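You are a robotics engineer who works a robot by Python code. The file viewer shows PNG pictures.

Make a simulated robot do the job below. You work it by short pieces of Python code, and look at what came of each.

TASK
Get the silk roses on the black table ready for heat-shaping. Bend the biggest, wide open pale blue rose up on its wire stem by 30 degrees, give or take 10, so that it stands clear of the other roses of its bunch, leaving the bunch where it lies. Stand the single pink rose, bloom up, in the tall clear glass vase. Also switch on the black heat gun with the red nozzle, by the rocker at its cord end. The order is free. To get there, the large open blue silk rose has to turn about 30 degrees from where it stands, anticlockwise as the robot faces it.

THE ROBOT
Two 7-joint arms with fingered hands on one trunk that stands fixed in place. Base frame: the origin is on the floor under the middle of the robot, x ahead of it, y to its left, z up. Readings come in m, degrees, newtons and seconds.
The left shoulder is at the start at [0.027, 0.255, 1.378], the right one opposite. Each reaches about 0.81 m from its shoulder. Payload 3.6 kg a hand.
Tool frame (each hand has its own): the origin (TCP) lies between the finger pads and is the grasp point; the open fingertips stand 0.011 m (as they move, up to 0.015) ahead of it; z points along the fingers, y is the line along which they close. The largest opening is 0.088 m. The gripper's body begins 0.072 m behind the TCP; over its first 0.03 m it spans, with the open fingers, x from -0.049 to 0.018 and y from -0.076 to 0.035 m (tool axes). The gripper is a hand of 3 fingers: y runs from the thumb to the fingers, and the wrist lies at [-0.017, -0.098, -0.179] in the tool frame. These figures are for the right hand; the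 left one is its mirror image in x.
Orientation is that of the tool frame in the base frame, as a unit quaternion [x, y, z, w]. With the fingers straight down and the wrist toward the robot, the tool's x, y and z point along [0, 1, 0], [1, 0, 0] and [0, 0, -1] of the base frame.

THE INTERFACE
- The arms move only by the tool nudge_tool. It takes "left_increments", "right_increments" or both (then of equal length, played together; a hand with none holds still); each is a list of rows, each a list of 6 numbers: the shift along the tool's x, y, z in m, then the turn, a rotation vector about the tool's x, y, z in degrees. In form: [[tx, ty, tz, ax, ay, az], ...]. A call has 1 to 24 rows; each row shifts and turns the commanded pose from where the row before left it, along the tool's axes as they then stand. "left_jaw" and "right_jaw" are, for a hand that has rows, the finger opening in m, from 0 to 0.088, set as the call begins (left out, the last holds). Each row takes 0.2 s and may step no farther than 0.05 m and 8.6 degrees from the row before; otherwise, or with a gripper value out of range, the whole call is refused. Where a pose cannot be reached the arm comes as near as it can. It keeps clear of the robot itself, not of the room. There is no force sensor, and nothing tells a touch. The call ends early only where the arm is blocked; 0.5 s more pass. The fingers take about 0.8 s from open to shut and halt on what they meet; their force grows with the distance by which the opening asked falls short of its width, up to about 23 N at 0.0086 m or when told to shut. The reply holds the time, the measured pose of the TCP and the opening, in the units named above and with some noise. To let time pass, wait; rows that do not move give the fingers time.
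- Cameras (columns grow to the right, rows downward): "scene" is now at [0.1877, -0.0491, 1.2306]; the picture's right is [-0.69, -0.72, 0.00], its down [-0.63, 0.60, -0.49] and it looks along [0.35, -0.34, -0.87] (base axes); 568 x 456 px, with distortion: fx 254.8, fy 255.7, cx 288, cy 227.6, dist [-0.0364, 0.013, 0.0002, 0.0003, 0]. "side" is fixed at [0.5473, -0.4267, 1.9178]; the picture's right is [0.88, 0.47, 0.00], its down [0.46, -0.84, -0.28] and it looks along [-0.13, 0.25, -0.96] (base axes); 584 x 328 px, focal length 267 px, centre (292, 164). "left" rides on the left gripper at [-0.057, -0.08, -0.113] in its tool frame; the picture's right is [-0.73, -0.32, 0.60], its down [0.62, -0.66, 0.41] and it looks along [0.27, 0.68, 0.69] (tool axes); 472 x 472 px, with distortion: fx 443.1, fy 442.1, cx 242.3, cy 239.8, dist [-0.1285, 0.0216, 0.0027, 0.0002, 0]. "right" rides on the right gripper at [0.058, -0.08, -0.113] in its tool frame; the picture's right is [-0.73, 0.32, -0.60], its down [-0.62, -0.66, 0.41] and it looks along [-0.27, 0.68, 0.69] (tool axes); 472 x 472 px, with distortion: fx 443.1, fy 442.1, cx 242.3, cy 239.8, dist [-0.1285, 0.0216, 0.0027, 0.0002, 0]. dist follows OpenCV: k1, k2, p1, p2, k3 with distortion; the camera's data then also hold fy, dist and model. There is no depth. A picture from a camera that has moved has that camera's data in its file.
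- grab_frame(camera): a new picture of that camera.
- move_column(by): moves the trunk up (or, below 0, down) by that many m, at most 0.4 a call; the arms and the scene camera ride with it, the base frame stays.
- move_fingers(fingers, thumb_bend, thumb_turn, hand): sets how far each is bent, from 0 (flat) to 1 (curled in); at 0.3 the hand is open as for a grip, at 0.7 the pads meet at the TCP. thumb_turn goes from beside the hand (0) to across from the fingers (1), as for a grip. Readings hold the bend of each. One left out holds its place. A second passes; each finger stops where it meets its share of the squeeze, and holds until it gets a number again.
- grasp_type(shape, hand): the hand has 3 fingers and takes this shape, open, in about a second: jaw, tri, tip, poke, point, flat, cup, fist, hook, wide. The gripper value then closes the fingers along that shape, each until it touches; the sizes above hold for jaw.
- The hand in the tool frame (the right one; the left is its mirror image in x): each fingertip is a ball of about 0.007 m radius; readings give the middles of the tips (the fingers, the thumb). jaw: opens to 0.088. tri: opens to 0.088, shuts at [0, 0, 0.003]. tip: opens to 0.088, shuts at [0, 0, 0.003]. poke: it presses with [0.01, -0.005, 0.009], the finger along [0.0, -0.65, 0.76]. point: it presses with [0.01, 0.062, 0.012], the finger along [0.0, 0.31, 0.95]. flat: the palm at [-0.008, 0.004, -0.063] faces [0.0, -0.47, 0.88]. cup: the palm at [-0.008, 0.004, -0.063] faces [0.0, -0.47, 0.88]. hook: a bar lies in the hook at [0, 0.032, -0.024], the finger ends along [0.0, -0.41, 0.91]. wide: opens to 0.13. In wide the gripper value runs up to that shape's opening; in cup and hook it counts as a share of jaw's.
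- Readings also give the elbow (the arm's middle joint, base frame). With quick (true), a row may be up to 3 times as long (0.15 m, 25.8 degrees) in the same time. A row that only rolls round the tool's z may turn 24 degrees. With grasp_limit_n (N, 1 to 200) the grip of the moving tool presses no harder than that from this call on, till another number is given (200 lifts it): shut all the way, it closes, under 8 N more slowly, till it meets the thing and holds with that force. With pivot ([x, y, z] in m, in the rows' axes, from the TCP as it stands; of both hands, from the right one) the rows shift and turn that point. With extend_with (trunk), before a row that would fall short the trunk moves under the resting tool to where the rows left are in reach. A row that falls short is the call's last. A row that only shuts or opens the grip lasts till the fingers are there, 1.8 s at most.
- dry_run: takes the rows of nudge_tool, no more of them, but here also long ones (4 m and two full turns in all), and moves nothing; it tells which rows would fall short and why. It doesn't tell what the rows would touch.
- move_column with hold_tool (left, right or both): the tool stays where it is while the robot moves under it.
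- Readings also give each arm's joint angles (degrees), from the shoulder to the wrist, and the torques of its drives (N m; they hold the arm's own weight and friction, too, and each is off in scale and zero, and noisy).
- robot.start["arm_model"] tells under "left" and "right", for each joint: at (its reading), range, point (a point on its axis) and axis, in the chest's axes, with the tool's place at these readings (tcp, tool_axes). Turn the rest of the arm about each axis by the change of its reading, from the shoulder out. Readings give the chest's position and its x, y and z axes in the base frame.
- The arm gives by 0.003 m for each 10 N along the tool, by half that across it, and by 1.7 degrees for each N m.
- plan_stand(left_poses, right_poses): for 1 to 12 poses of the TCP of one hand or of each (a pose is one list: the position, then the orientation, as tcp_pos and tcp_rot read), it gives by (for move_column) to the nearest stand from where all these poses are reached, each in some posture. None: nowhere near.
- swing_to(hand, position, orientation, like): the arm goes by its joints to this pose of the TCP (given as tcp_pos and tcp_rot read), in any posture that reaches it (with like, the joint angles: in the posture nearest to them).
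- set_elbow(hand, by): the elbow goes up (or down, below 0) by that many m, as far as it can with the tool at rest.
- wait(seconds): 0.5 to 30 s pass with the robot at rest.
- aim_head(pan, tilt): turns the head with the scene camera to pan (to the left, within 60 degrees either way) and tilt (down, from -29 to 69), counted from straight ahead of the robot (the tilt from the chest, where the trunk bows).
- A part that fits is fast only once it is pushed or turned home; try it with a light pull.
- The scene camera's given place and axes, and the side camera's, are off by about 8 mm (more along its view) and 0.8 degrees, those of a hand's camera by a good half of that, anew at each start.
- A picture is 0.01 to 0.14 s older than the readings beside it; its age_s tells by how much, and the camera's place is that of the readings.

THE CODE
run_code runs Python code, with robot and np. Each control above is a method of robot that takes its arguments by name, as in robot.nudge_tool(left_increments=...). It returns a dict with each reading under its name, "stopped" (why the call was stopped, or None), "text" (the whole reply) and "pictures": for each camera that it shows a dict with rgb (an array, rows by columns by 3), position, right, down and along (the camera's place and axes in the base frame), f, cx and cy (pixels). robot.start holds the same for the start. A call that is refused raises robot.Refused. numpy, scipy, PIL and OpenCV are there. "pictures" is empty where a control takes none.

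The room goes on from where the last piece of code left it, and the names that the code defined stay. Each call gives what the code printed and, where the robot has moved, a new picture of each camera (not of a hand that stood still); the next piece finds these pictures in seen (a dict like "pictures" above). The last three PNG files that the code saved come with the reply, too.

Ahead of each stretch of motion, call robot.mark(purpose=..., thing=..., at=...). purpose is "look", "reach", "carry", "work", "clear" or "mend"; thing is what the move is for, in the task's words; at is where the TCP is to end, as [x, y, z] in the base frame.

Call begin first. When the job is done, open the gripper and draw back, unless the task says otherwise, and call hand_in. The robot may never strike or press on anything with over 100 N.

Request:
begin()

```text
The code runs in /workdir/runs/start0.
time_s: 0.0
left_tcp_pos: [0.5661, 0.3915, 1.0783]
left_tcp_rot: [0.707, 0.707, 0.0, -0.001]
left_width: 0.0877
left_shape: jaw
left_bend: [0.3, 0.3, 0.97]
left_fingertips: [[-0.0107, 0.0509, 0.0023], [0.0095, 0.0511, 0.0034], [0.0004, -0.0517, 0.0012]]
left_joint angles: [32.4, 22.3, 3.1, 85.4, 22.8, -81.3, -4.7]
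left_joint torques: [12.17, 5.33, 2.71, 4.72, 0.22, 0.52, 0.16]
left_elbow: [0.2011, 0.3735, 1.1455]
right_tcp_pos: [0.2243, -0.3473, 0.9915]
right_tcp_rot: [0.707, 0.707, -0.001, 0.0]
right_width: 0.0875
right_shape: jaw
right_bend: [0.3, 0.3, 0.97]
right_fingertips: [[0.0103, 0.0514, 0.0021], [-0.0102, 0.0509, 0.0024], [0.0003, -0.0502, 0.0013]]
right_joint angles: [-47.2, 25.0, 17.9, 141.7, 23.5, -58.5, 10.7]
right_joint torques: [-2.49, 2.86, 2.43, 4.67, -0.04, 0.46, -0.03]
right_elbow: [-0.1659, -0.395, 1.1752]
trunk travel left (down, up): [-0.52, 0.238]
chest position: [0.0097, -0.0006, 1.3775]
chest axes: [[0.9998, -0.0002, -0.0201], [0.0002, 1.0, 0.0], [0.0201, 0.0, 0.9998]]
head pan, tilt: [-43.7, 60.6]
at 0 s; pictures: scene, right, left, side
```

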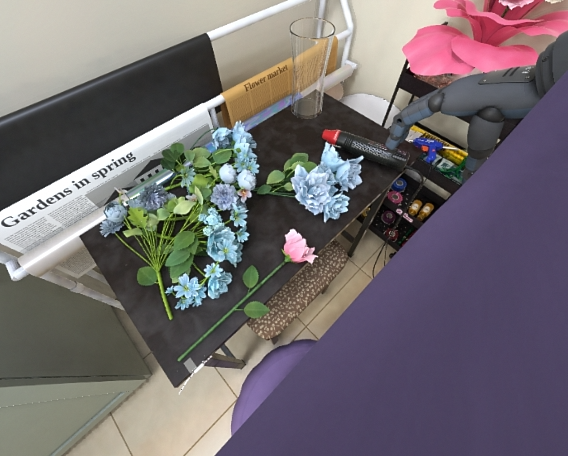

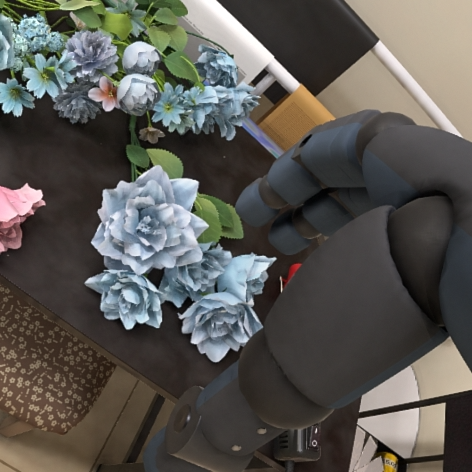

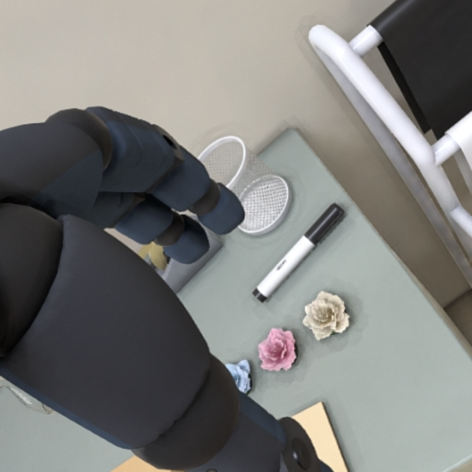

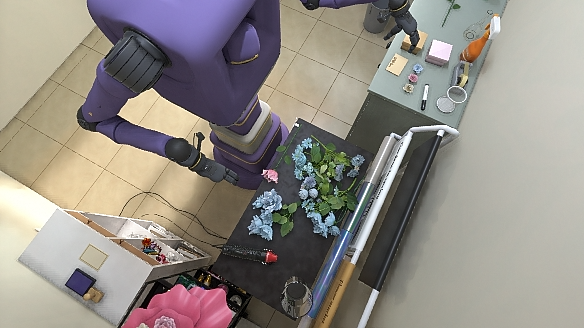

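```python
import numpy as np, cv2, json
from PIL import Image
S=robot.start
print(S.keys())
for k,p in S['pictures'].items():
    print(k,{a:(b if a!='rgb' else b.shape) for a,b in p.items()})
print(S['arm_model'])
print(S['text'])
def up(img,name,s=3,box=None):
    im=Image.fromarray(img)
    if box: im=im.crop(box)
    im=im.resize((int(im.width*s),int(im.height*s)),Image.LANCZOS); im.save(name)
up(S['pictures']['scene']['rgb'],'a.png',3,(60,0,480,400))
up(S['pictures']['side']['rgb'],'b.png',5,(190,100,420,328))
up(S['pictures']['right']['rgb'],'c.png',2.5)
```

```text
dict_keys(['stopped', 'text', 'time_s', 'left_tcp_pos', 'left_tcp_rot', 'left_width', 'left_shape', 'left_bend', 'left_fingertips', 'left_joint angles', 'left_joint torques', 'left_elbow', 'right_tcp_pos', 'right_tcp_rot', 'right_width', 'right_shape', 'right_bend', 'right_fingertips', 'right_joint angles', 'right_joint torques', 'right_elbow', 'trunk travel left (down, up)', 'chest position', 'chest axes', 'head pan, tilt', 'pictures', 'arm_model'])
scene {'position': array([ 0.1877, -0.0491,  1.2306]), 'right': array([-0.6906, -0.7232,  0.001 ]), 'down': array([-0.6309,  0.6018, -0.4897]), 'along': array([ 0.3535, -0.3388, -0.8719]), 'f': 254.8, 'cx': 288.0, 'cy': 227.6, 'fy': 255.7, 'dist': array([-0.0364,  0.013 ,  0.0002,  0.0003,  0.    ]), 'model': 'radial', 'age_s': 0.046, 'rgb': (456, 568, 3)}
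right {'position': array([ 0.1445, -0.2898,  1.1047]), 'right': array([ 0.3201, -0.7339,  0.599 ]), 'down': array([-0.6653, -0.6243, -0.4095]), 'along': array([ 0.6745, -0.2674, -0.6882]), 'f': 443.1, 'cx': 242.3, 'cy': 239.8, 'fy': 442.1, 'dist': array([-0.1285,  0.0216,  0.0027,  0.0002,  0.    ]), 'model': 'radial', 'age_s': 0.036, 'rgb': (472, 472, 3)}
left {'position': array([0.489 , 0.3338, 1.1908]), 'right': array([-0.32  , -0.7347, -0.5983]), 'down': array([-0.6656,  0.6237, -0.4099]), 'along': array([ 0.6742,  0.2671, -0.6886]), 'f': 443.1, 'cx': 242.3, 'cy': 239.8, 'fy': 442.1, 'dist': array([-0.1285,  0.0216,  0.0027,  0.0002,  0.    ]), 'model': 'radial', 'age_s': 0.035, 'rgb': (472, 472, 3)}
side {'position': array([ 0.5473, -0.4267,  1.9178]), 'right': array([0.88 , 0.475, 0.   ]), 'down': array([ 0.4557, -0.8442, -0.2822]), 'along': array([-0.134 ,  0.2483, -0.9594]), 'f': 266.7, 'cx': 292.0, 'cy': 164.0, 'age_s': 0.023, 'rgb': (328, 584, 3)}
{'left': {'at': [32.42, 22.31, 3.14, 85.43, 22.78, -81.31, -4.68], 'range': [[-66.0, 170.0], [-23.0, 147.0], [-147.0, 147.0], [2.0, 144.0], [-164.0, 164.0], [-115.0, 115.0], [-172.0, 172.0]], 'point': [[0.018, 0.1866, 0.0008], [0.018, 0.2546, 0.0008], [0.0645, 0.2901, -0.0722], [0.1973, 0.3745, -0.2265], [0.2898, 0.3929, -0.2053], [0.4598, 0.4087, -0.1093], [0.4938, 0.4087, -0.1526]], 'axis': [[0.0, -1.0, 0.0], [0.8434, 0.0, 0.5373], [-0.4971, -0.3796, 0.7802], [0.2498, -0.9237, -0.2903], [-0.8679, -0.0807, -0.4901], [0.0642, -0.9967, 0.0506], [-0.618, 0.0001, 0.7862]], 'slides': [False, False, False, False, False, False, False], 'tcp': [0.5613, 0.3919, -0.2862], 'tool_axes': [[0.0, 1.0, -0.0001], [0.9998, 0.0, 0.0204], [0.0204, -0.0001, -0.9998]]}, 'right': {'at': [-47.22, 25.02, 17.94, 141.73, 23.47, -58.51, 10.72],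 'range': [[-66.0, 170.0], [-23.0, 147.0], [-147.0, 147.0], [2.0, 144.0], [-164.0, 164.0], [-115.0, 115.0], [-172.0, 172.0]], 'point': [[0.018, -0.1866, 0.0008], [0.018, -0.2546, 0.0008], [-0.0442, -0.2942, -0.0569], [-0.1676, -0.3947, -0.2093], [-0.0721, -0.394, -0.2245], [0.1201, -0.3629, -0.2036], [0.1541, -0.3629, -0.2468]], 'axis': [[0.0, -1.0, 0.0], [-0.6802, 0.0, 0.733], [-0.6642, -0.4229, -0.6164], [0.0854, -0.8621, 0.4994], [0.9814, 0.1592, 0.1069], [0.1467, -0.9824, 0.1157], [0.618, -0.0003, -0.7862]], 'slides': [False, False, False, False, False, False, False], 'tcp': [0.2215, -0.3462, -0.3805], 'tool_axes': [[-0.0005, 1.0, -0.0008], [0.9998, 0.0005, 0.0204], [0.0204, -0.0008, -0.9998]]}}
time_s: 0.0
left_tcp_pos: [0.5661, 0.3915, 1.0783]
left_tcp_rot: [0.707, 0.707, 0.0, -0.001]
left_width: 0.0877
left_shape: jaw
left_bend: [0.3, 0.3, 0.97]
left_fingertips: [[-0.0107, 0.0509, 0.0023], [0.0095, 0.0511, 0.0034], [0.0004, -0.0517, 0.0012]]
left_joint angles: [32.4, 22.3, 3.1, 85.4, 22.8, -81.3, -4.7]
left_joint torques: [12.17, 5.33, 2.71, 4.72, 0.22, 0.52, 0.16]
left_elbow: [0.2011, 0.3735, 1.1455]
right_tcp_pos: [0.2243, -0.3473, 0.9915]
right_tcp_rot: [0.707, 0.707, -0.001, 0.0]
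right_width: 0.0875
right_shape: jaw
right_bend: [0.3, 0.3, 0.97]
right_fingertips: [[0.0103, 0.0514, 0.0021], [-0.0102, 0.0509, 0.0024], [0.0003, -0.0502, 0.0013]]
right_joint angles: [-47.2, 25.0, 17.9, 141.7, 23.5, -58.5, 10.7]
right_joint torques: [-2.49, 2.86, 2.43, 4.67, -0.04, 0.46, -0.03]
right_elbow: [-0.1659, -0.395, 1.1752]
trunk travel left (down, up): [-0.52, 0.238]
chest position: [0.0097, -0.0006, 1.3775]
chest axes: [[0.9998, -0.0002, -0.0201], [0.0002, 1.0, 0.0], [0.0201, 0.0, 0.9998]]
head pan, tilt: [-43.7, 60.6]
at 0 s; pictures: a.png, b.png, c.png
```

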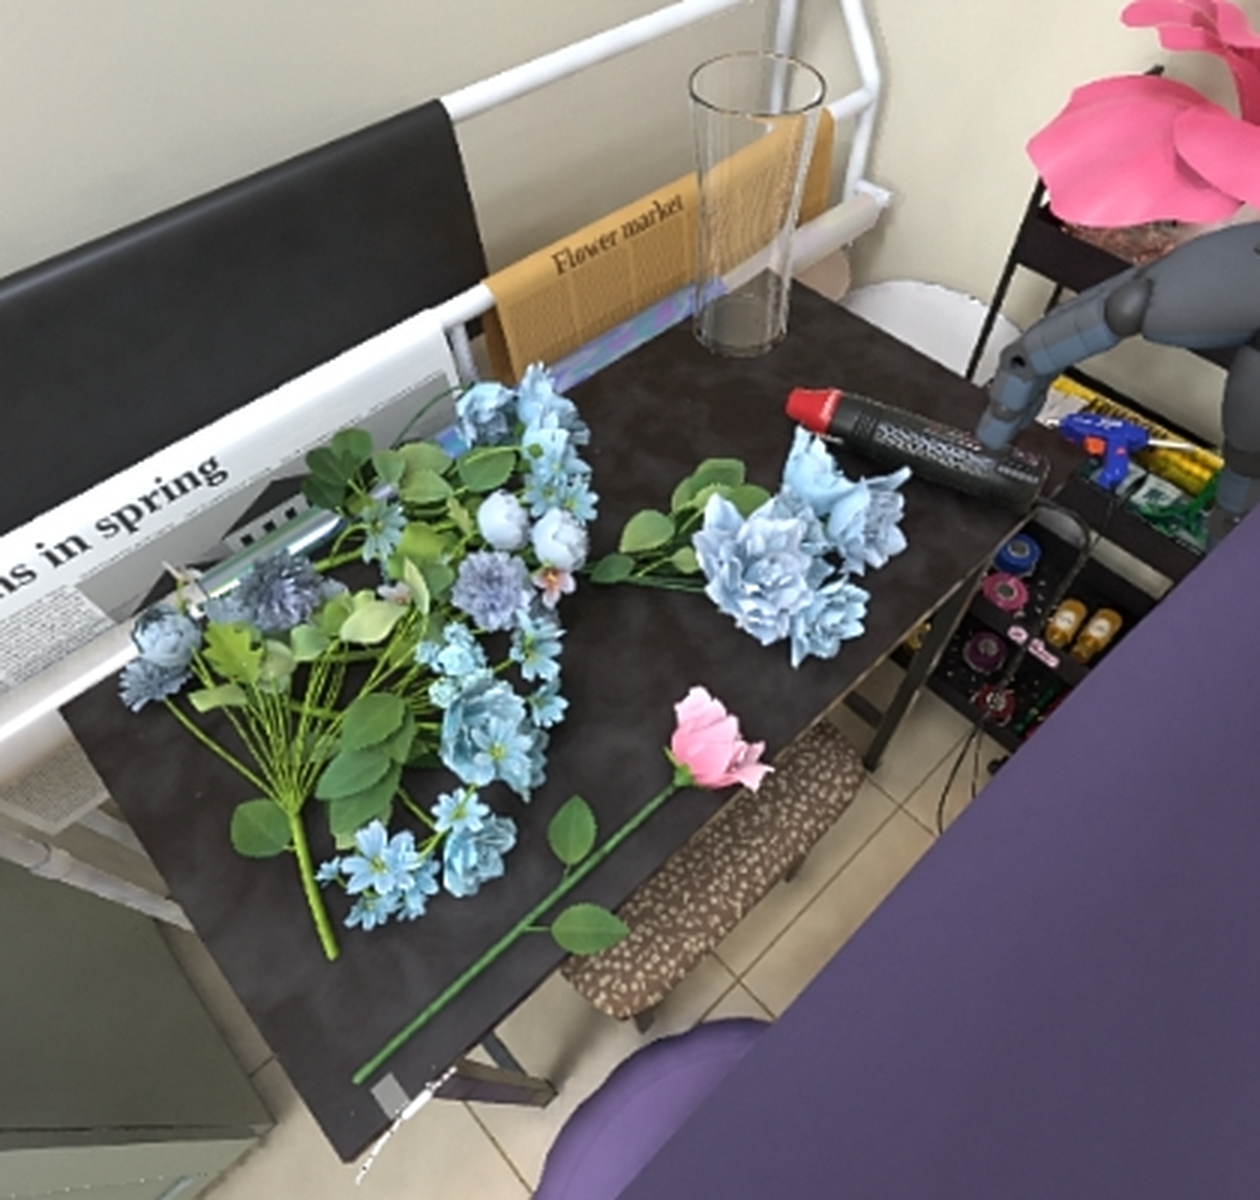

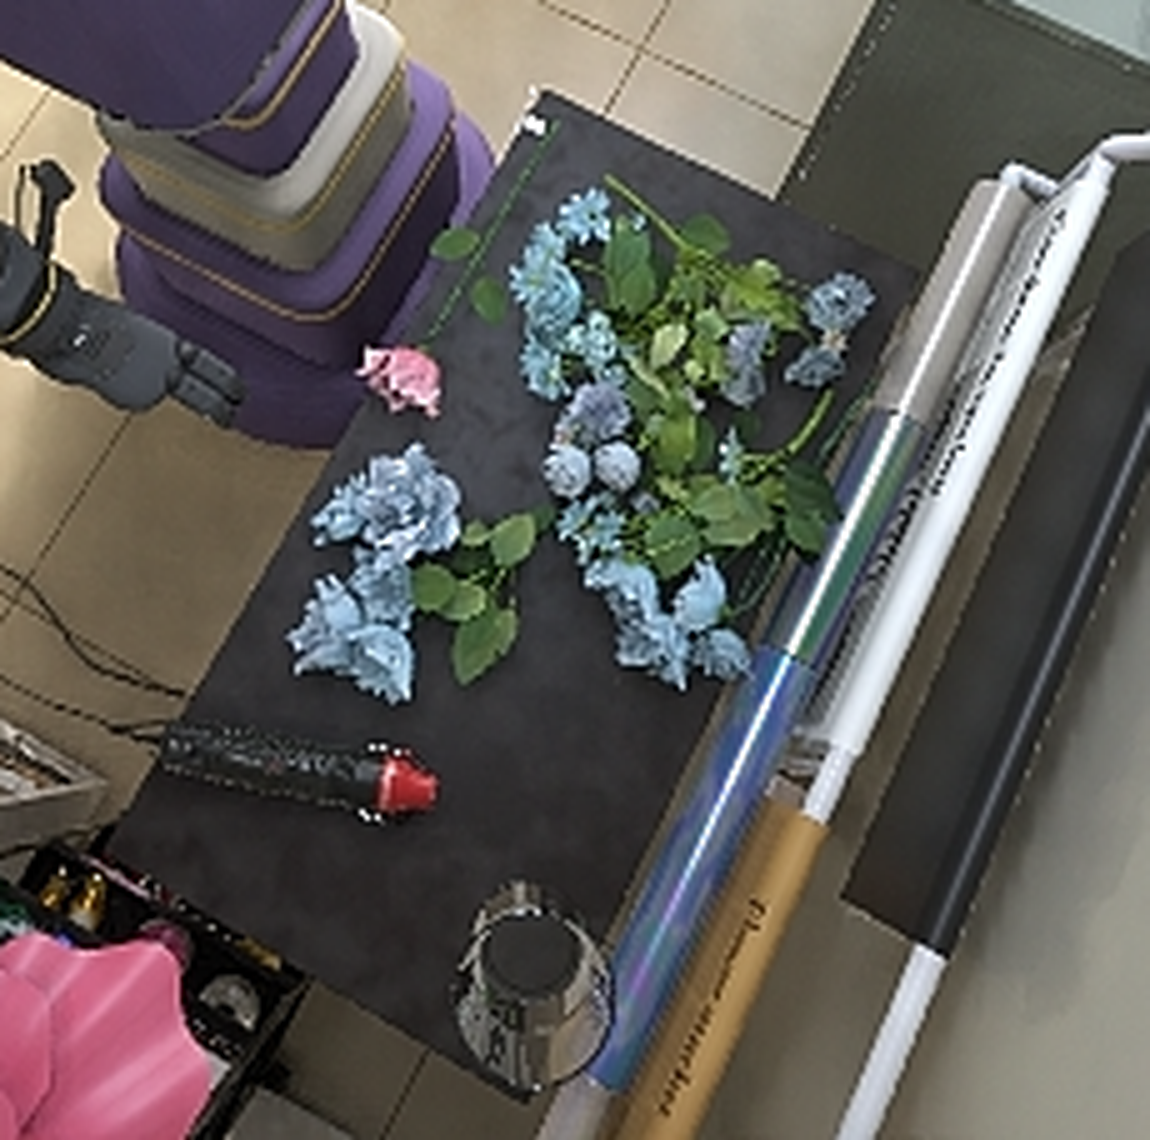

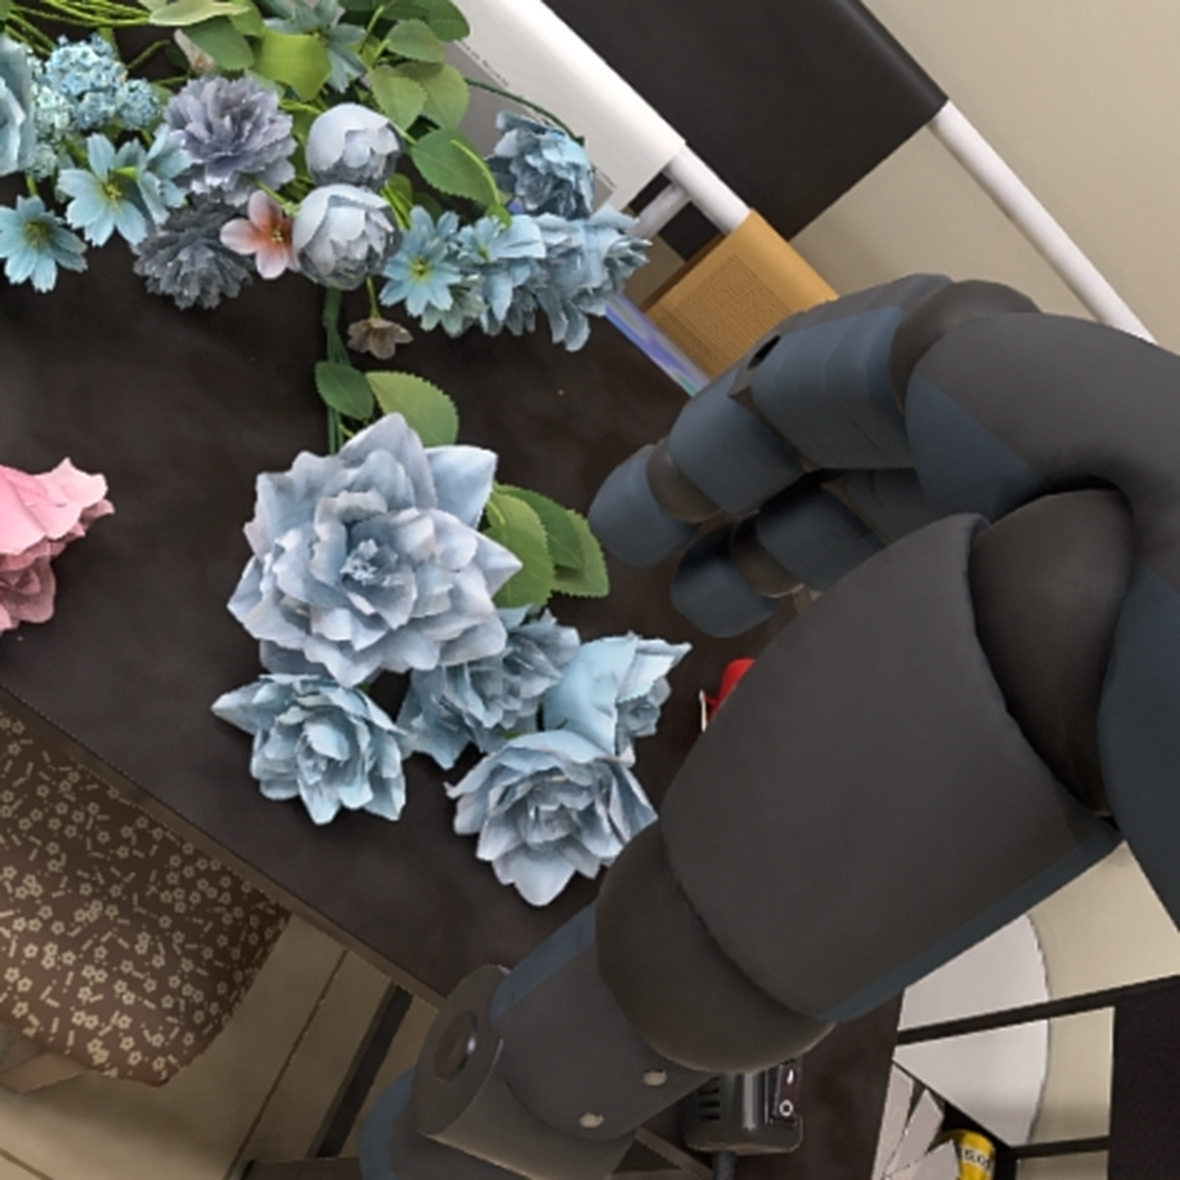

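```python
from scipy.spatial.transform import Rotation as Rot
np.set_printoptions(precision=4,suppress=True,linewidth=150)
r=robot.grab_frame(camera='scene'); print(r.keys(), r['pictures'].keys())
def avg(cam,n=8):
    fs=[robot.grab_frame(camera=cam)['pictures'][cam] for _ in range(n)]
    p=dict(fs[-1]); p['rgb']=np.clip(np.mean([f['rgb'].astype(float) for f in fs],0),0,255).astype(np.uint8)
    for k in ('position','right','down','along'): p[k]=np.mean([f[k] for f in fs],0)
    return p
def K(p): return np.array([[p['f'],0,p['cx']],[0,p.get('fy',p['f']),p['cy']],[0,0,1.]])
def Rm(p):
    M=np.array([p['right'],p['down'],p['along']]).T
    u,s,vt=np.linalg.svd(M); return u@vt
def ray(p,uv):
    d=np.array(p.get('dist',np.zeros(5)),float)
    n=cv2.undistortPointsIter(np.array([[uv]],float),K(p),d,None,None,(3,50,1e-9))[0,0]
    v=Rm(p)@np.array([n[0],n[1],1]); return np.array(p['position']),v/np.linalg.norm(v)
def proj(p,X):
    X=np.atleast_2d(np.array(X,float)); Xc=(X-p['position'])@Rm(p)
    d=np.array(p.get('dist',np.zeros(5)),float)
    return cv2.projectPoints(Xc,np.zeros(3),np.zeros(3),K(p),d)[0][:,0]
def tri(*obs):
    A=np.zeros((3,3));b=np.zeros(3);rs=[]
    for p,uv in obs:
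        o,v=ray(p,uv);M=np.eye(3)-np.outer(v,v);A+=M;b+=M@o;rs.append((o,M))
    X=np.linalg.solve(A,b); return X,np.array([np.linalg.norm(M@(X-o)) for o,M in rs])
def onz(p,uv,z):
    o,v=ray(p,uv); return o+v*(z-o[2])/v[2]
from PIL import ImageDraw
def crop(p,name,box,s=6,gamma=1.0,pts=None,grid=10):
    img=p['rgb'] if isinstance(p,dict) else p
    img=(255*(img/255.)**gamma).astype(np.uint8)
    im=Image.fromarray(img).crop(box); im=im.resize((int(im.width*s),int(im.height*s)),Image.BICUBIC)
    d=ImageDraw.Draw(im)
    if grid:
        for x in range((box[0]//grid+1)*grid,box[2],grid):
            X=(x-box[0]+.5)*s; d.line([X,0,X,8],fill=(255,255,0)); d.text((X+2,8),str(x),fill=(255,255,0))
        for y in range((box[1]//grid+1)*grid,box[3],grid):
            Y=(y-box[1]+.5)*s; d.line([0,Y,8,Y],fill=(255,255,0)); d.text((10,Y-5),str(y),fill=(255,255,0))
    if pts is not None:
        for u,v in pts:
            X=(u-box[0]+.5)*s;Y=(v-box[1]+.5)*s; d.ellipse([X-3,Y-3,X+3,Y+3],outline=(255,0,0),width=2)
    im.save(name)
sc0=avg('scene');sd0=avg('side');rt0=avg('right')
crop(sc0,'a.png',(240,110,420,240),7,0.7)
crop(sd0,'b.png',(215,160,335,280),10,0.7)
crop(rt0,'c.png',(240,400,350,472),10,0.6)
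```

```text
dict_keys(['stopped', 'text', 'taken', 'pictures']) dict_keys(['scene'])
at 0 s; pictures: a.png, b.png, c.png
```

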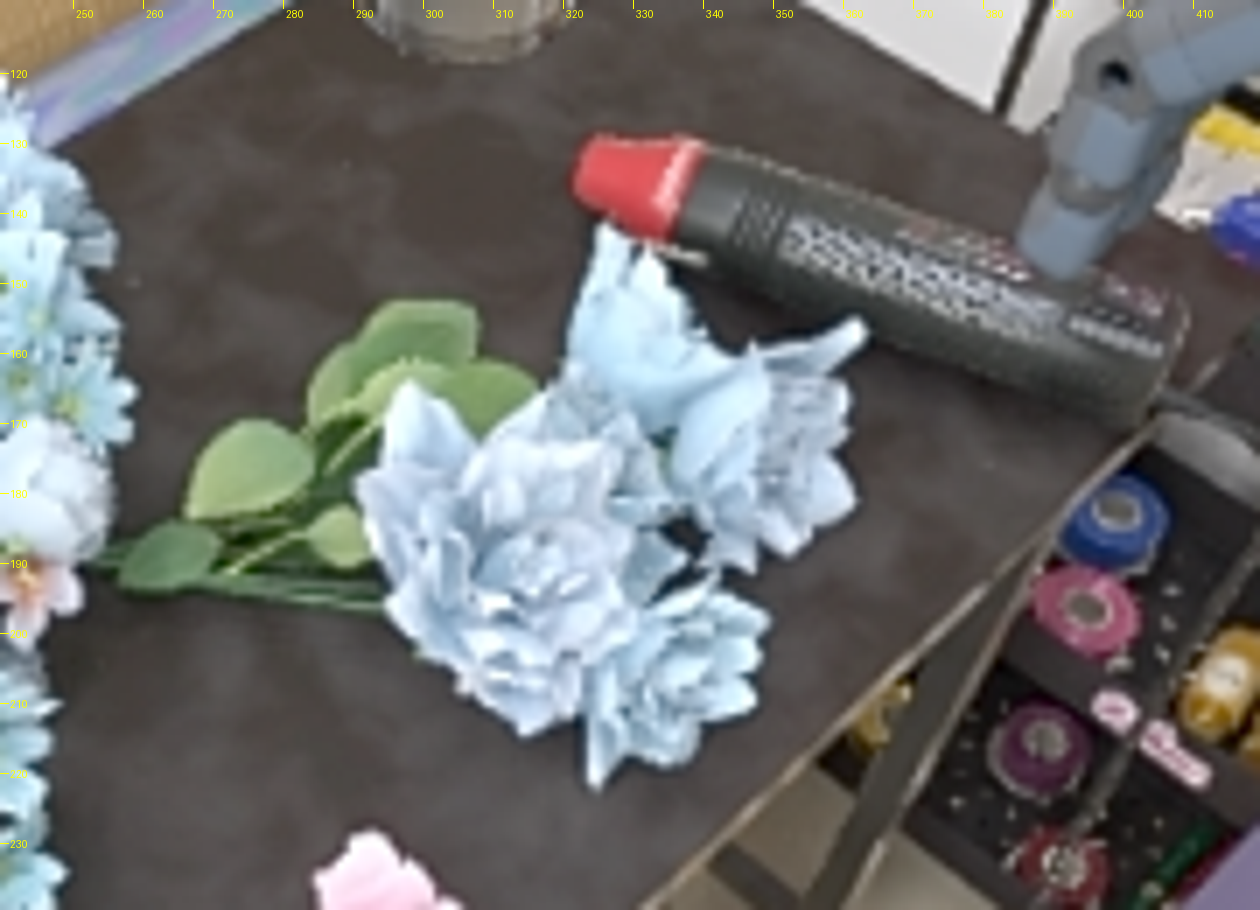

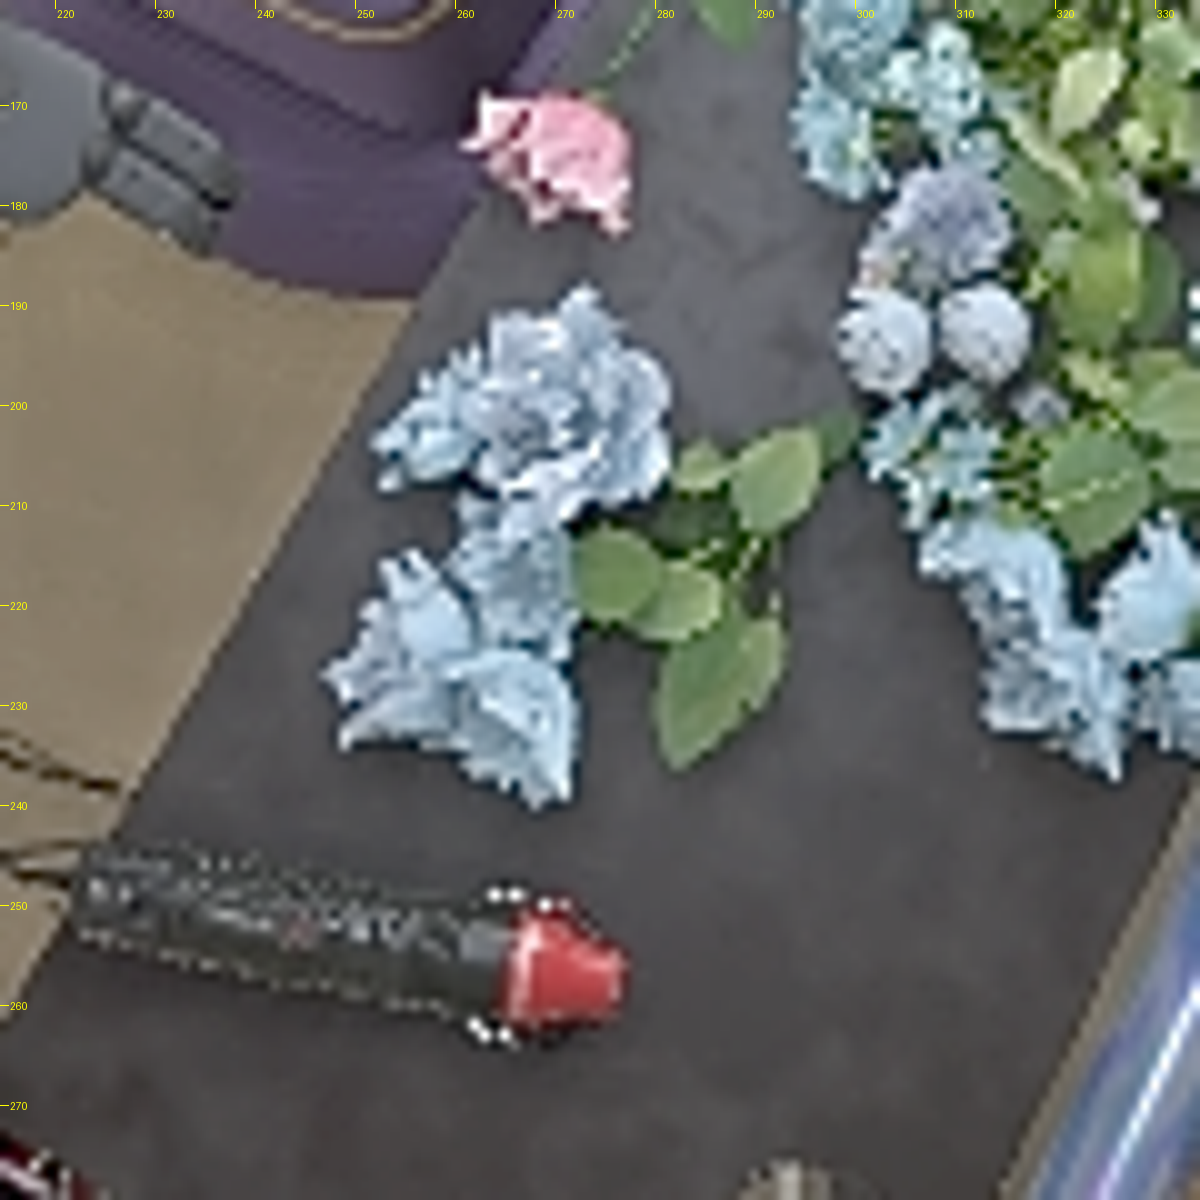

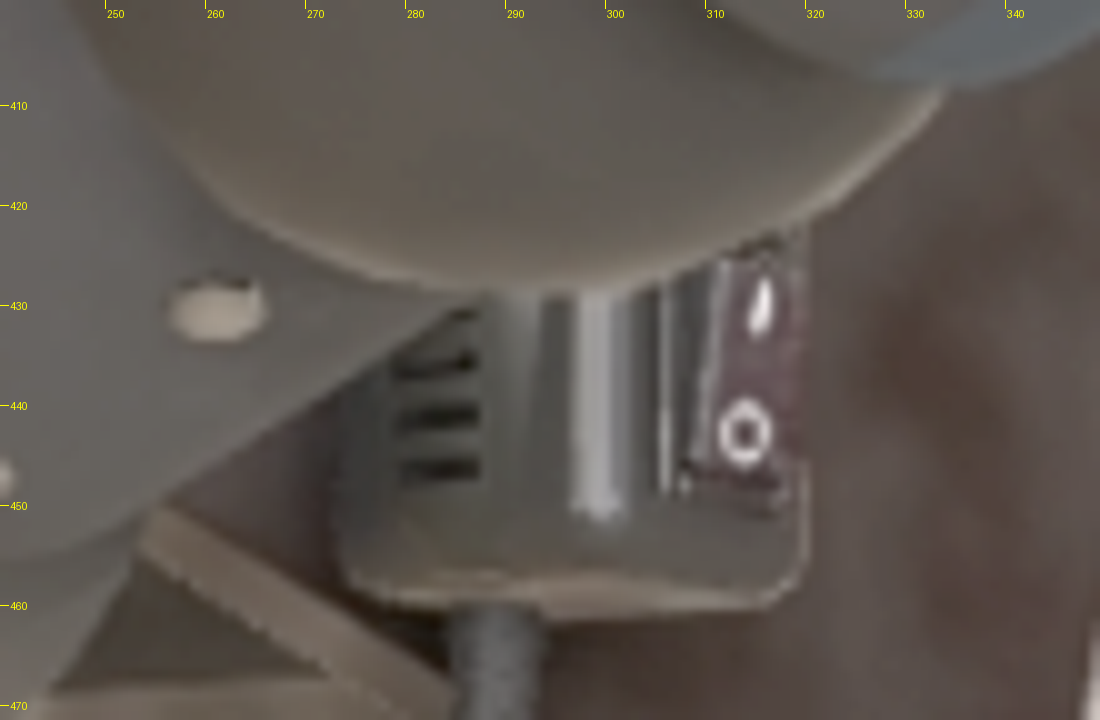

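```python
def c(x,y,box,s): return (box[0]+x/s-.5, box[1]+y/s-.5)
A=lambda x,y:c(x,y,(60,0),3); B=lambda x,y:c(x,y,(190,100),5); C=lambda x,y:c(x,y,(0,0),2.5)
T={'nearleft':[(sc0,A(345,1160)),(sd0,B(543,88))],
'farleft':[(sc0,A(60,707)),(sd0,B(922,270))],
'farright':[(sc0,A(768,268)),(sd0,B(528,1102))],
'nearright':[(sc0,A(1083,455)),(sd0,B(105,850))],
'tape':[(sc0,A(390,1095)),(sd0,B(535,124))],
'pink stem end':[(sc0,A(357,1081)),(sd0,B(557,122))],
'green stem end':[(sc0,A(333,958)),(sd0,B(609,178))],
'pink calyx':[(sc0,A(680,783)),(sd0,B(428,338))],
'nozzle tip':[(sc0,A(790,403)),(sd0,B(438,790))],
'cord':[(sc0,A(1035,500)),(sd0,B(162,738)),(rt0,C(722,1150))],
'rim':[(sc0,A(757,83)),(sd0,B(535,1010))],
'vbase':[(sc0,A(741,325)),(sd0,B(522,935))],
'bigrose':[(sc0,A(770,572)),(sd0,B(385,512)),(rt0,C(365,565))],
'rose2':[(sc0,A(828,620)),(rt0,C(325,745))],
'peony':[(sc0,A(565,545)),(sd0,B(565,472)),(rt0,C(345,240))],
'pinkfl':[(sc0,A(553,580)),(rt0,C(272,235))],
'daisy':[(sc0,A(570,500)),(rt0,C(420,270))],
'daisy2':[(sc0,A(533,648)),(rt0,C(110,187))],
}
for k,v in T.items(): print(k,*tri(*v))
crop(sc0,'a.png',(160,215,330,400),6,0.7)
crop(sd0,'b.png',(255,110,325,190),12,0.7)
crop(rt0,'c.png',(60,90,300,370),4,0.7)
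```

```text
nearleft [0.2975 0.1007 0.7449] [0.0018 0.0018]
farleft [0.6949 0.1074 0.7359] [0.0012 0.0012]
farright [ 0.7028 -0.6759  0.7285] [0.0064 0.0064]
nearright [ 0.3072 -0.6795  0.729 ] [0.0075 0.0075]
tape [0.308  0.0655 0.741 ] [0.0022 0.0022]
pink stem end [0.3262 0.075  0.7453] [0.0015 0.0015]
green stem end [0.3961 0.0497 0.7405] [0.0021 0.0021]
pink calyx [ 0.3261 -0.1769  0.7639] [0. 0.]
nozzle tip [ 0.524  -0.5062  0.7542] [0.0032 0.0032]
cord [ 0.3035 -0.5794  0.7451] [0.0059 0.007  0.0019]
rim [ 0.6534 -0.5802  0.9454] [0.0058 0.0058]
vbase [ 0.6404 -0.5688  0.7427] [0.007 0.007]
bigrose [ 0.3813 -0.3261  0.7996] [0.0067 0.0096 0.0039]
rose2 [ 0.3489 -0.3552  0.7442] [0.0014 0.0014]
peony [ 0.4965 -0.2339  0.8067] [0.0055 0.0033 0.0048]
pinkfl [ 0.4991 -0.2133  0.7808] [0.0009 0.0009]
daisy [ 0.5446 -0.2676  0.7847] [0.0036 0.0036]
daisy2 [ 0.4559 -0.1634  0.7883] [0.0032 0.0032]
at 0 s; pictures: a.png, b.png, c.png
```

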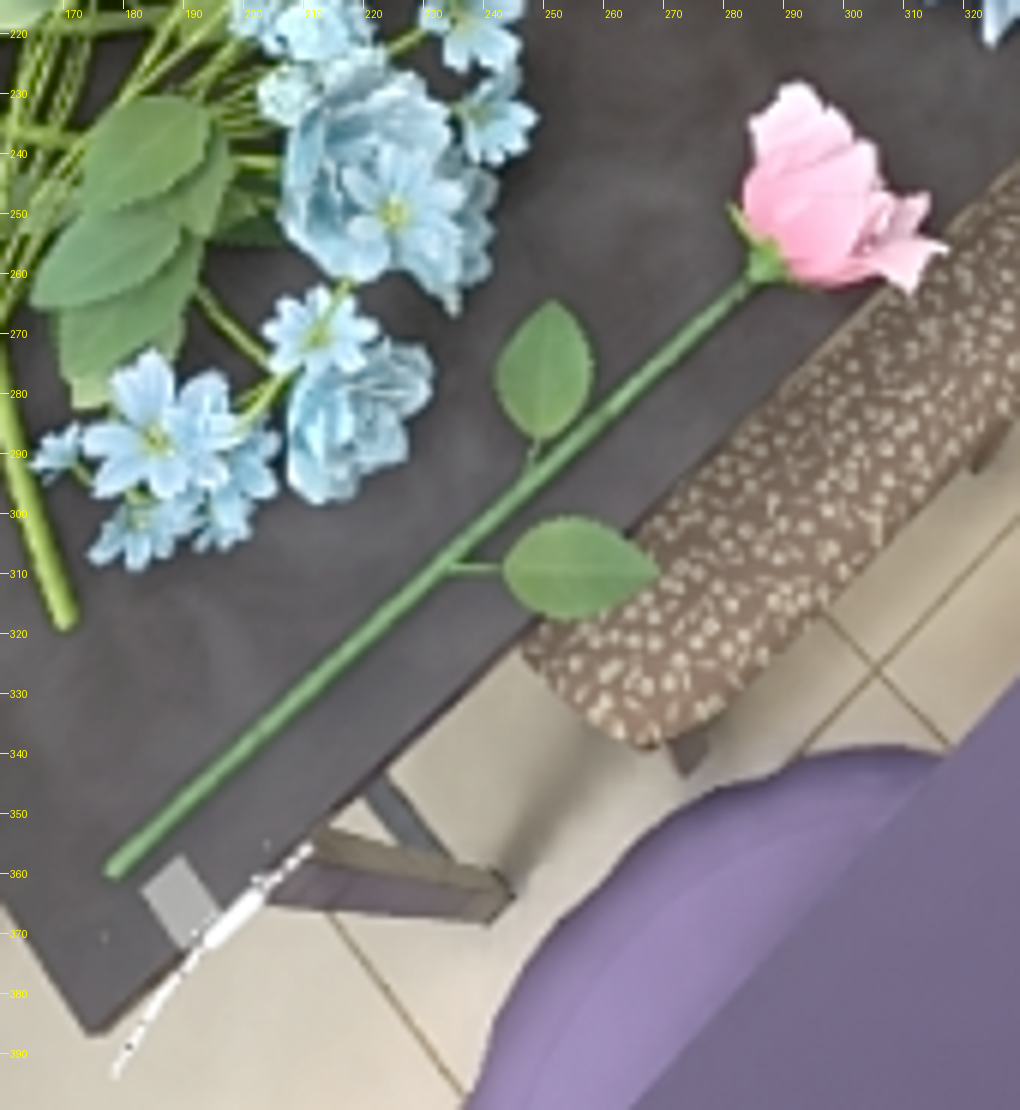

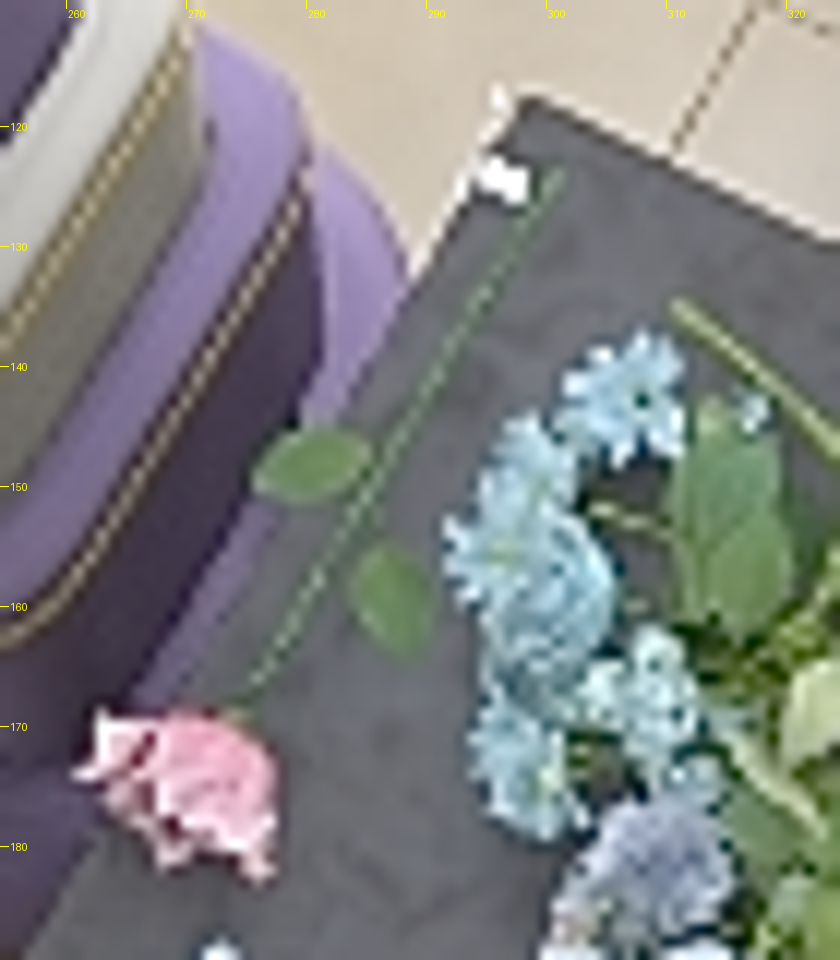

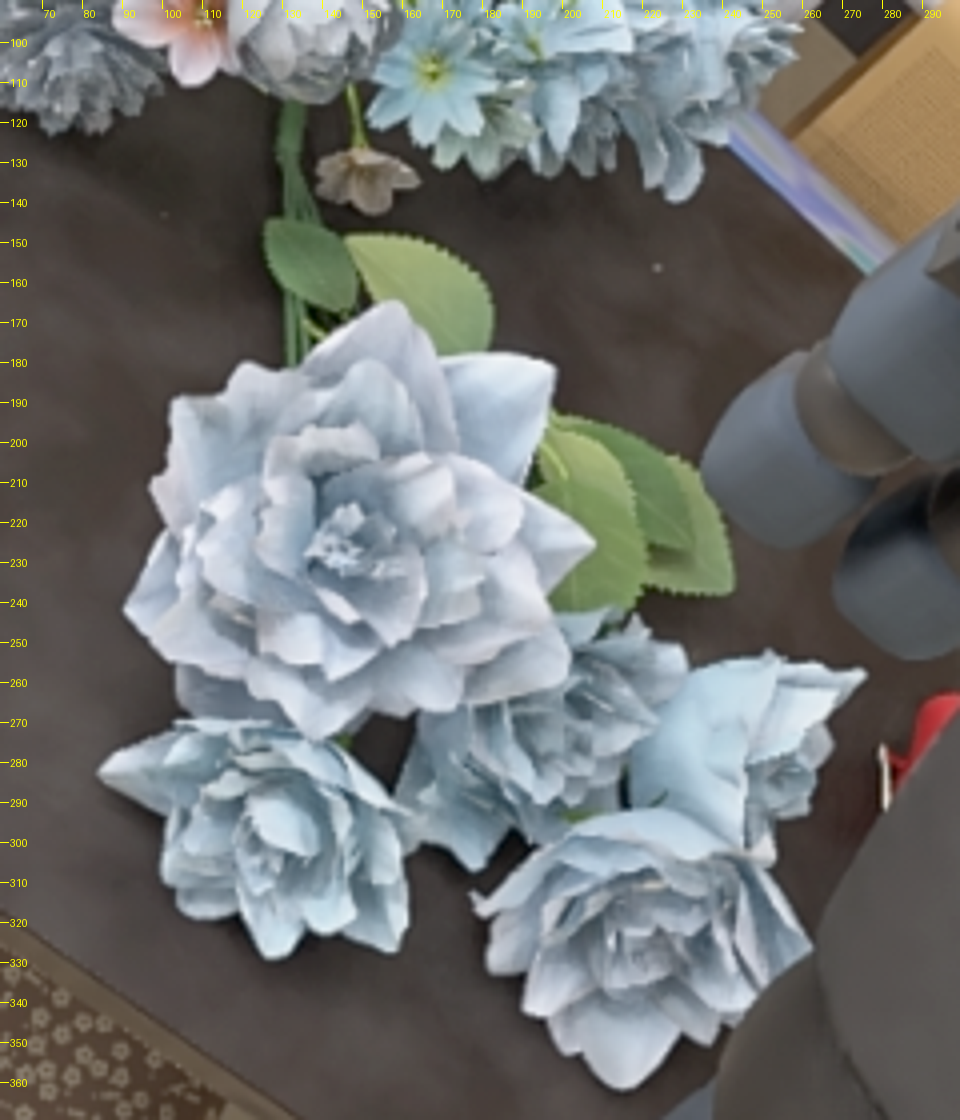

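```python
from scipy.optimize import least_squares
AM=S['arm_model']
def fk(side,q,chest=None,full=False):
    m=AM[side]; R=np.eye(3); t=np.zeros(3); pts=[]
    for i in range(7):
        a=np.array(m['axis'][i]);a/=np.linalg.norm(a);p=np.array(m['point'][i])
        pts.append(R@p+t)
        Ri=Rot.from_rotvec(a*np.radians(q[i]-m['at'][i])).as_matrix()
        t=t+R@(p-Ri@p); R=R@Ri
    P=R@np.array(m['tcp'])+t; O=R@np.array(m['tool_axes']).T
    cp,ca=chest if chest else (np.array(S['chest position']),np.array(S['chest axes']).T)
    if full: return cp+ca@P,ca@O,[cp+ca@p for p in pts]
    return cp+ca@P,ca@O
print(fk('right',S['right_joint angles'],full=True))
def ik(side,P,O,q0,chest=None,w=1e-4):
    lo,hi=np.array(AM[side]['range']).T
    def f(q):
        p,o=fk(side,q,chest); return np.r_[(p-P)*10,Rot.from_matrix(o@O.T).as_rotvec(),w*(q-q0)]
    s=least_squares(f,np.clip(q0,lo+3,hi-3),bounds=(lo+2,hi-2)); 
    return s.x,np.linalg.norm(s.fun[:3])/10,np.degrees(np.linalg.norm(s.fun[3:6]))
def Rxz(x,z):
    z=np.array(z,float);z/=np.linalg.norm(z);x=np.array(x,float);x=x-z*(x@z);x/=np.linalg.norm(x);return np.array([x,np.cross(z,x),z]).T
Rd=Rxz([0,1,0],[0,0,-1])
q0=np.array(S['right_joint angles'])
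print(ik('right',[0.326,-0.15,0.762],Rd,q0))
for az in (-90,-70,-50,-30,-10,10,30):
    z=[np.cos(np.radians(az)),np.sin(np.radians(az)),0]
    for zz in (1.22,0.99):
        print(az,zz,ik('right',[0.645,-0.575,zz],Rxz([0,0,-1],z),q0))
# overlay fingertips
def tips(r,side='right'):
    R=Rot.from_quat(r[side+'_tcp_rot']).as_matrix(); return np.array(r[side+'_tcp_pos'])+np.array(r[side+'_fingertips'])@R.T
tp=tips(S)
crop(sc0,'a.png',(370,80,500,200),8,0.7,proj(sc0,tp))
crop(sd0,'b.png',(160,120,260,200),10,0.7,proj(sd0,tp))
crop(rt0,'c.png',(100,100,400,472),3,0.7,proj(rt0,tp),20)
```

```text
(array([ 0.2234, -0.3466,  0.9924]), array([[-0.0006,  1.    , -0.    ],
       [ 1.    ,  0.0005,  0.0002],
       [ 0.0002, -0.    , -1.    ]]), [array([ 0.0277, -0.1872,  1.3779]), array([ 0.0277, -0.2552,  1.3779]), array([-0.0357, -0.2948,  1.3215]), array([-0.1621, -0.3952,  1.1715]), array([-0.0669, -0.3945,  1.1543]), array([ 0.1256, -0.3634,  1.1713]), array([ 0.1588, -0.3634,  1.1274])])
(array([-14.5576, -11.063 ,  -3.0214,  82.8109, -17.7886, -31.1566,   8.349 ]), np.float64(3.4142524144869025e-06), np.float64(0.004453209734245069))
-90 1.22 (array([ 49.9312,  26.7721, -21.4163,  56.3992, -49.0936, -54.8761, -11.9119]), np.float64(7.61728688958759e-06), np.float64(0.00811919387521471))
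-90 0.99 (array([ 53.0512,  19.6311, -53.3359,  11.134 , -60.2958, -36.489 ,  45.1445]), np.float64(0.018789351721524815), np.float64(12.976163583776806))
-70 1.22 (array([ 37.7936,  33.7109, -12.3424,  72.2123, -32.3627, -35.9508, -26.5094]), np.float64(5.312775797107627e-06), np.float64(0.003844270123517106))
-70 0.99 (array([ 51.405 ,  23.3801, -68.3042,  11.1634, -73.2716, -32.7597,  68.0968]), np.float64(0.009187835805464405), np.float64(5.346159670594724))
-50 1.22 (array([ 33.4204,  47.2943, -17.3489,  74.6425,  -5.2805, -15.9794, -36.1248]), np.float64(5.747720697010988e-06), np.float64(0.0032964029151875593))
-50 0.99 (array([ 45.4738,  24.008 ,  -4.1748,  11.1928,  -3.5186,  29.4032, -66.6091]), np.float64(0.007052660853680176), np.float64(3.908632121364824))
-30 1.22 (array([ 39.649 ,  58.0399, -31.7767,  64.5516, -23.3462,  13.5007,  -3.5841]), np.float64(7.928449301981512e-06), np.float64(0.009320161769467908))
-30 0.99 (array([ 46.163 ,  31.0385, -29.6389,  11.1556,  -5.5921,  36.8482, -43.6755]), np.float64(0.014554617174677483), np.float64(9.40988753312483))
-10 1.22 (array([ 53.1749,  50.7149, -28.9518,  34.9841, -34.7002,  54.3658,  -3.8539]), np.float64(2.148513657481896e-05), np.float64(0.025637648180056385))
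-10 0.99 (array([ 47.3322,  34.3565, -32.229 ,  11.1363, -20.5321,  44.1147, -31.5583]), np.float64(0.025689169744641603), np.float64(19.37720806030301))
10 1.22 (array([ 68.6931,  45.7044, -41.0487,  11.1646, -34.4727,  73.451 ,  -9.7386]), np.float64(0.01101094179421233), np.float64(12.062474525587431))
10 0.99 (array([ 50.5405,  37.9356, -55.5371,  11.1313,  -8.8087,  49.8157, -28.967 ]), np.float64(0.037377902827110676), np.float64(31.507945957827584))
30 1.22 (array([ 71.272 ,  46.9392, -52.7909,  11.1364, -28.3903,  77.5905, -10.6187]), np.float64(0.024514998485976828), np.float64(27.56012034442897))
30 0.99 (array([ 51.8583,  39.1303, -50.2804,  11.1254, -25.2398,  55.4701, -26.4384]), np.float64(0.0488762669525834), np.float64(44.63609532977279))
at 0 s; pictures: a.png, b.png, c.png
```

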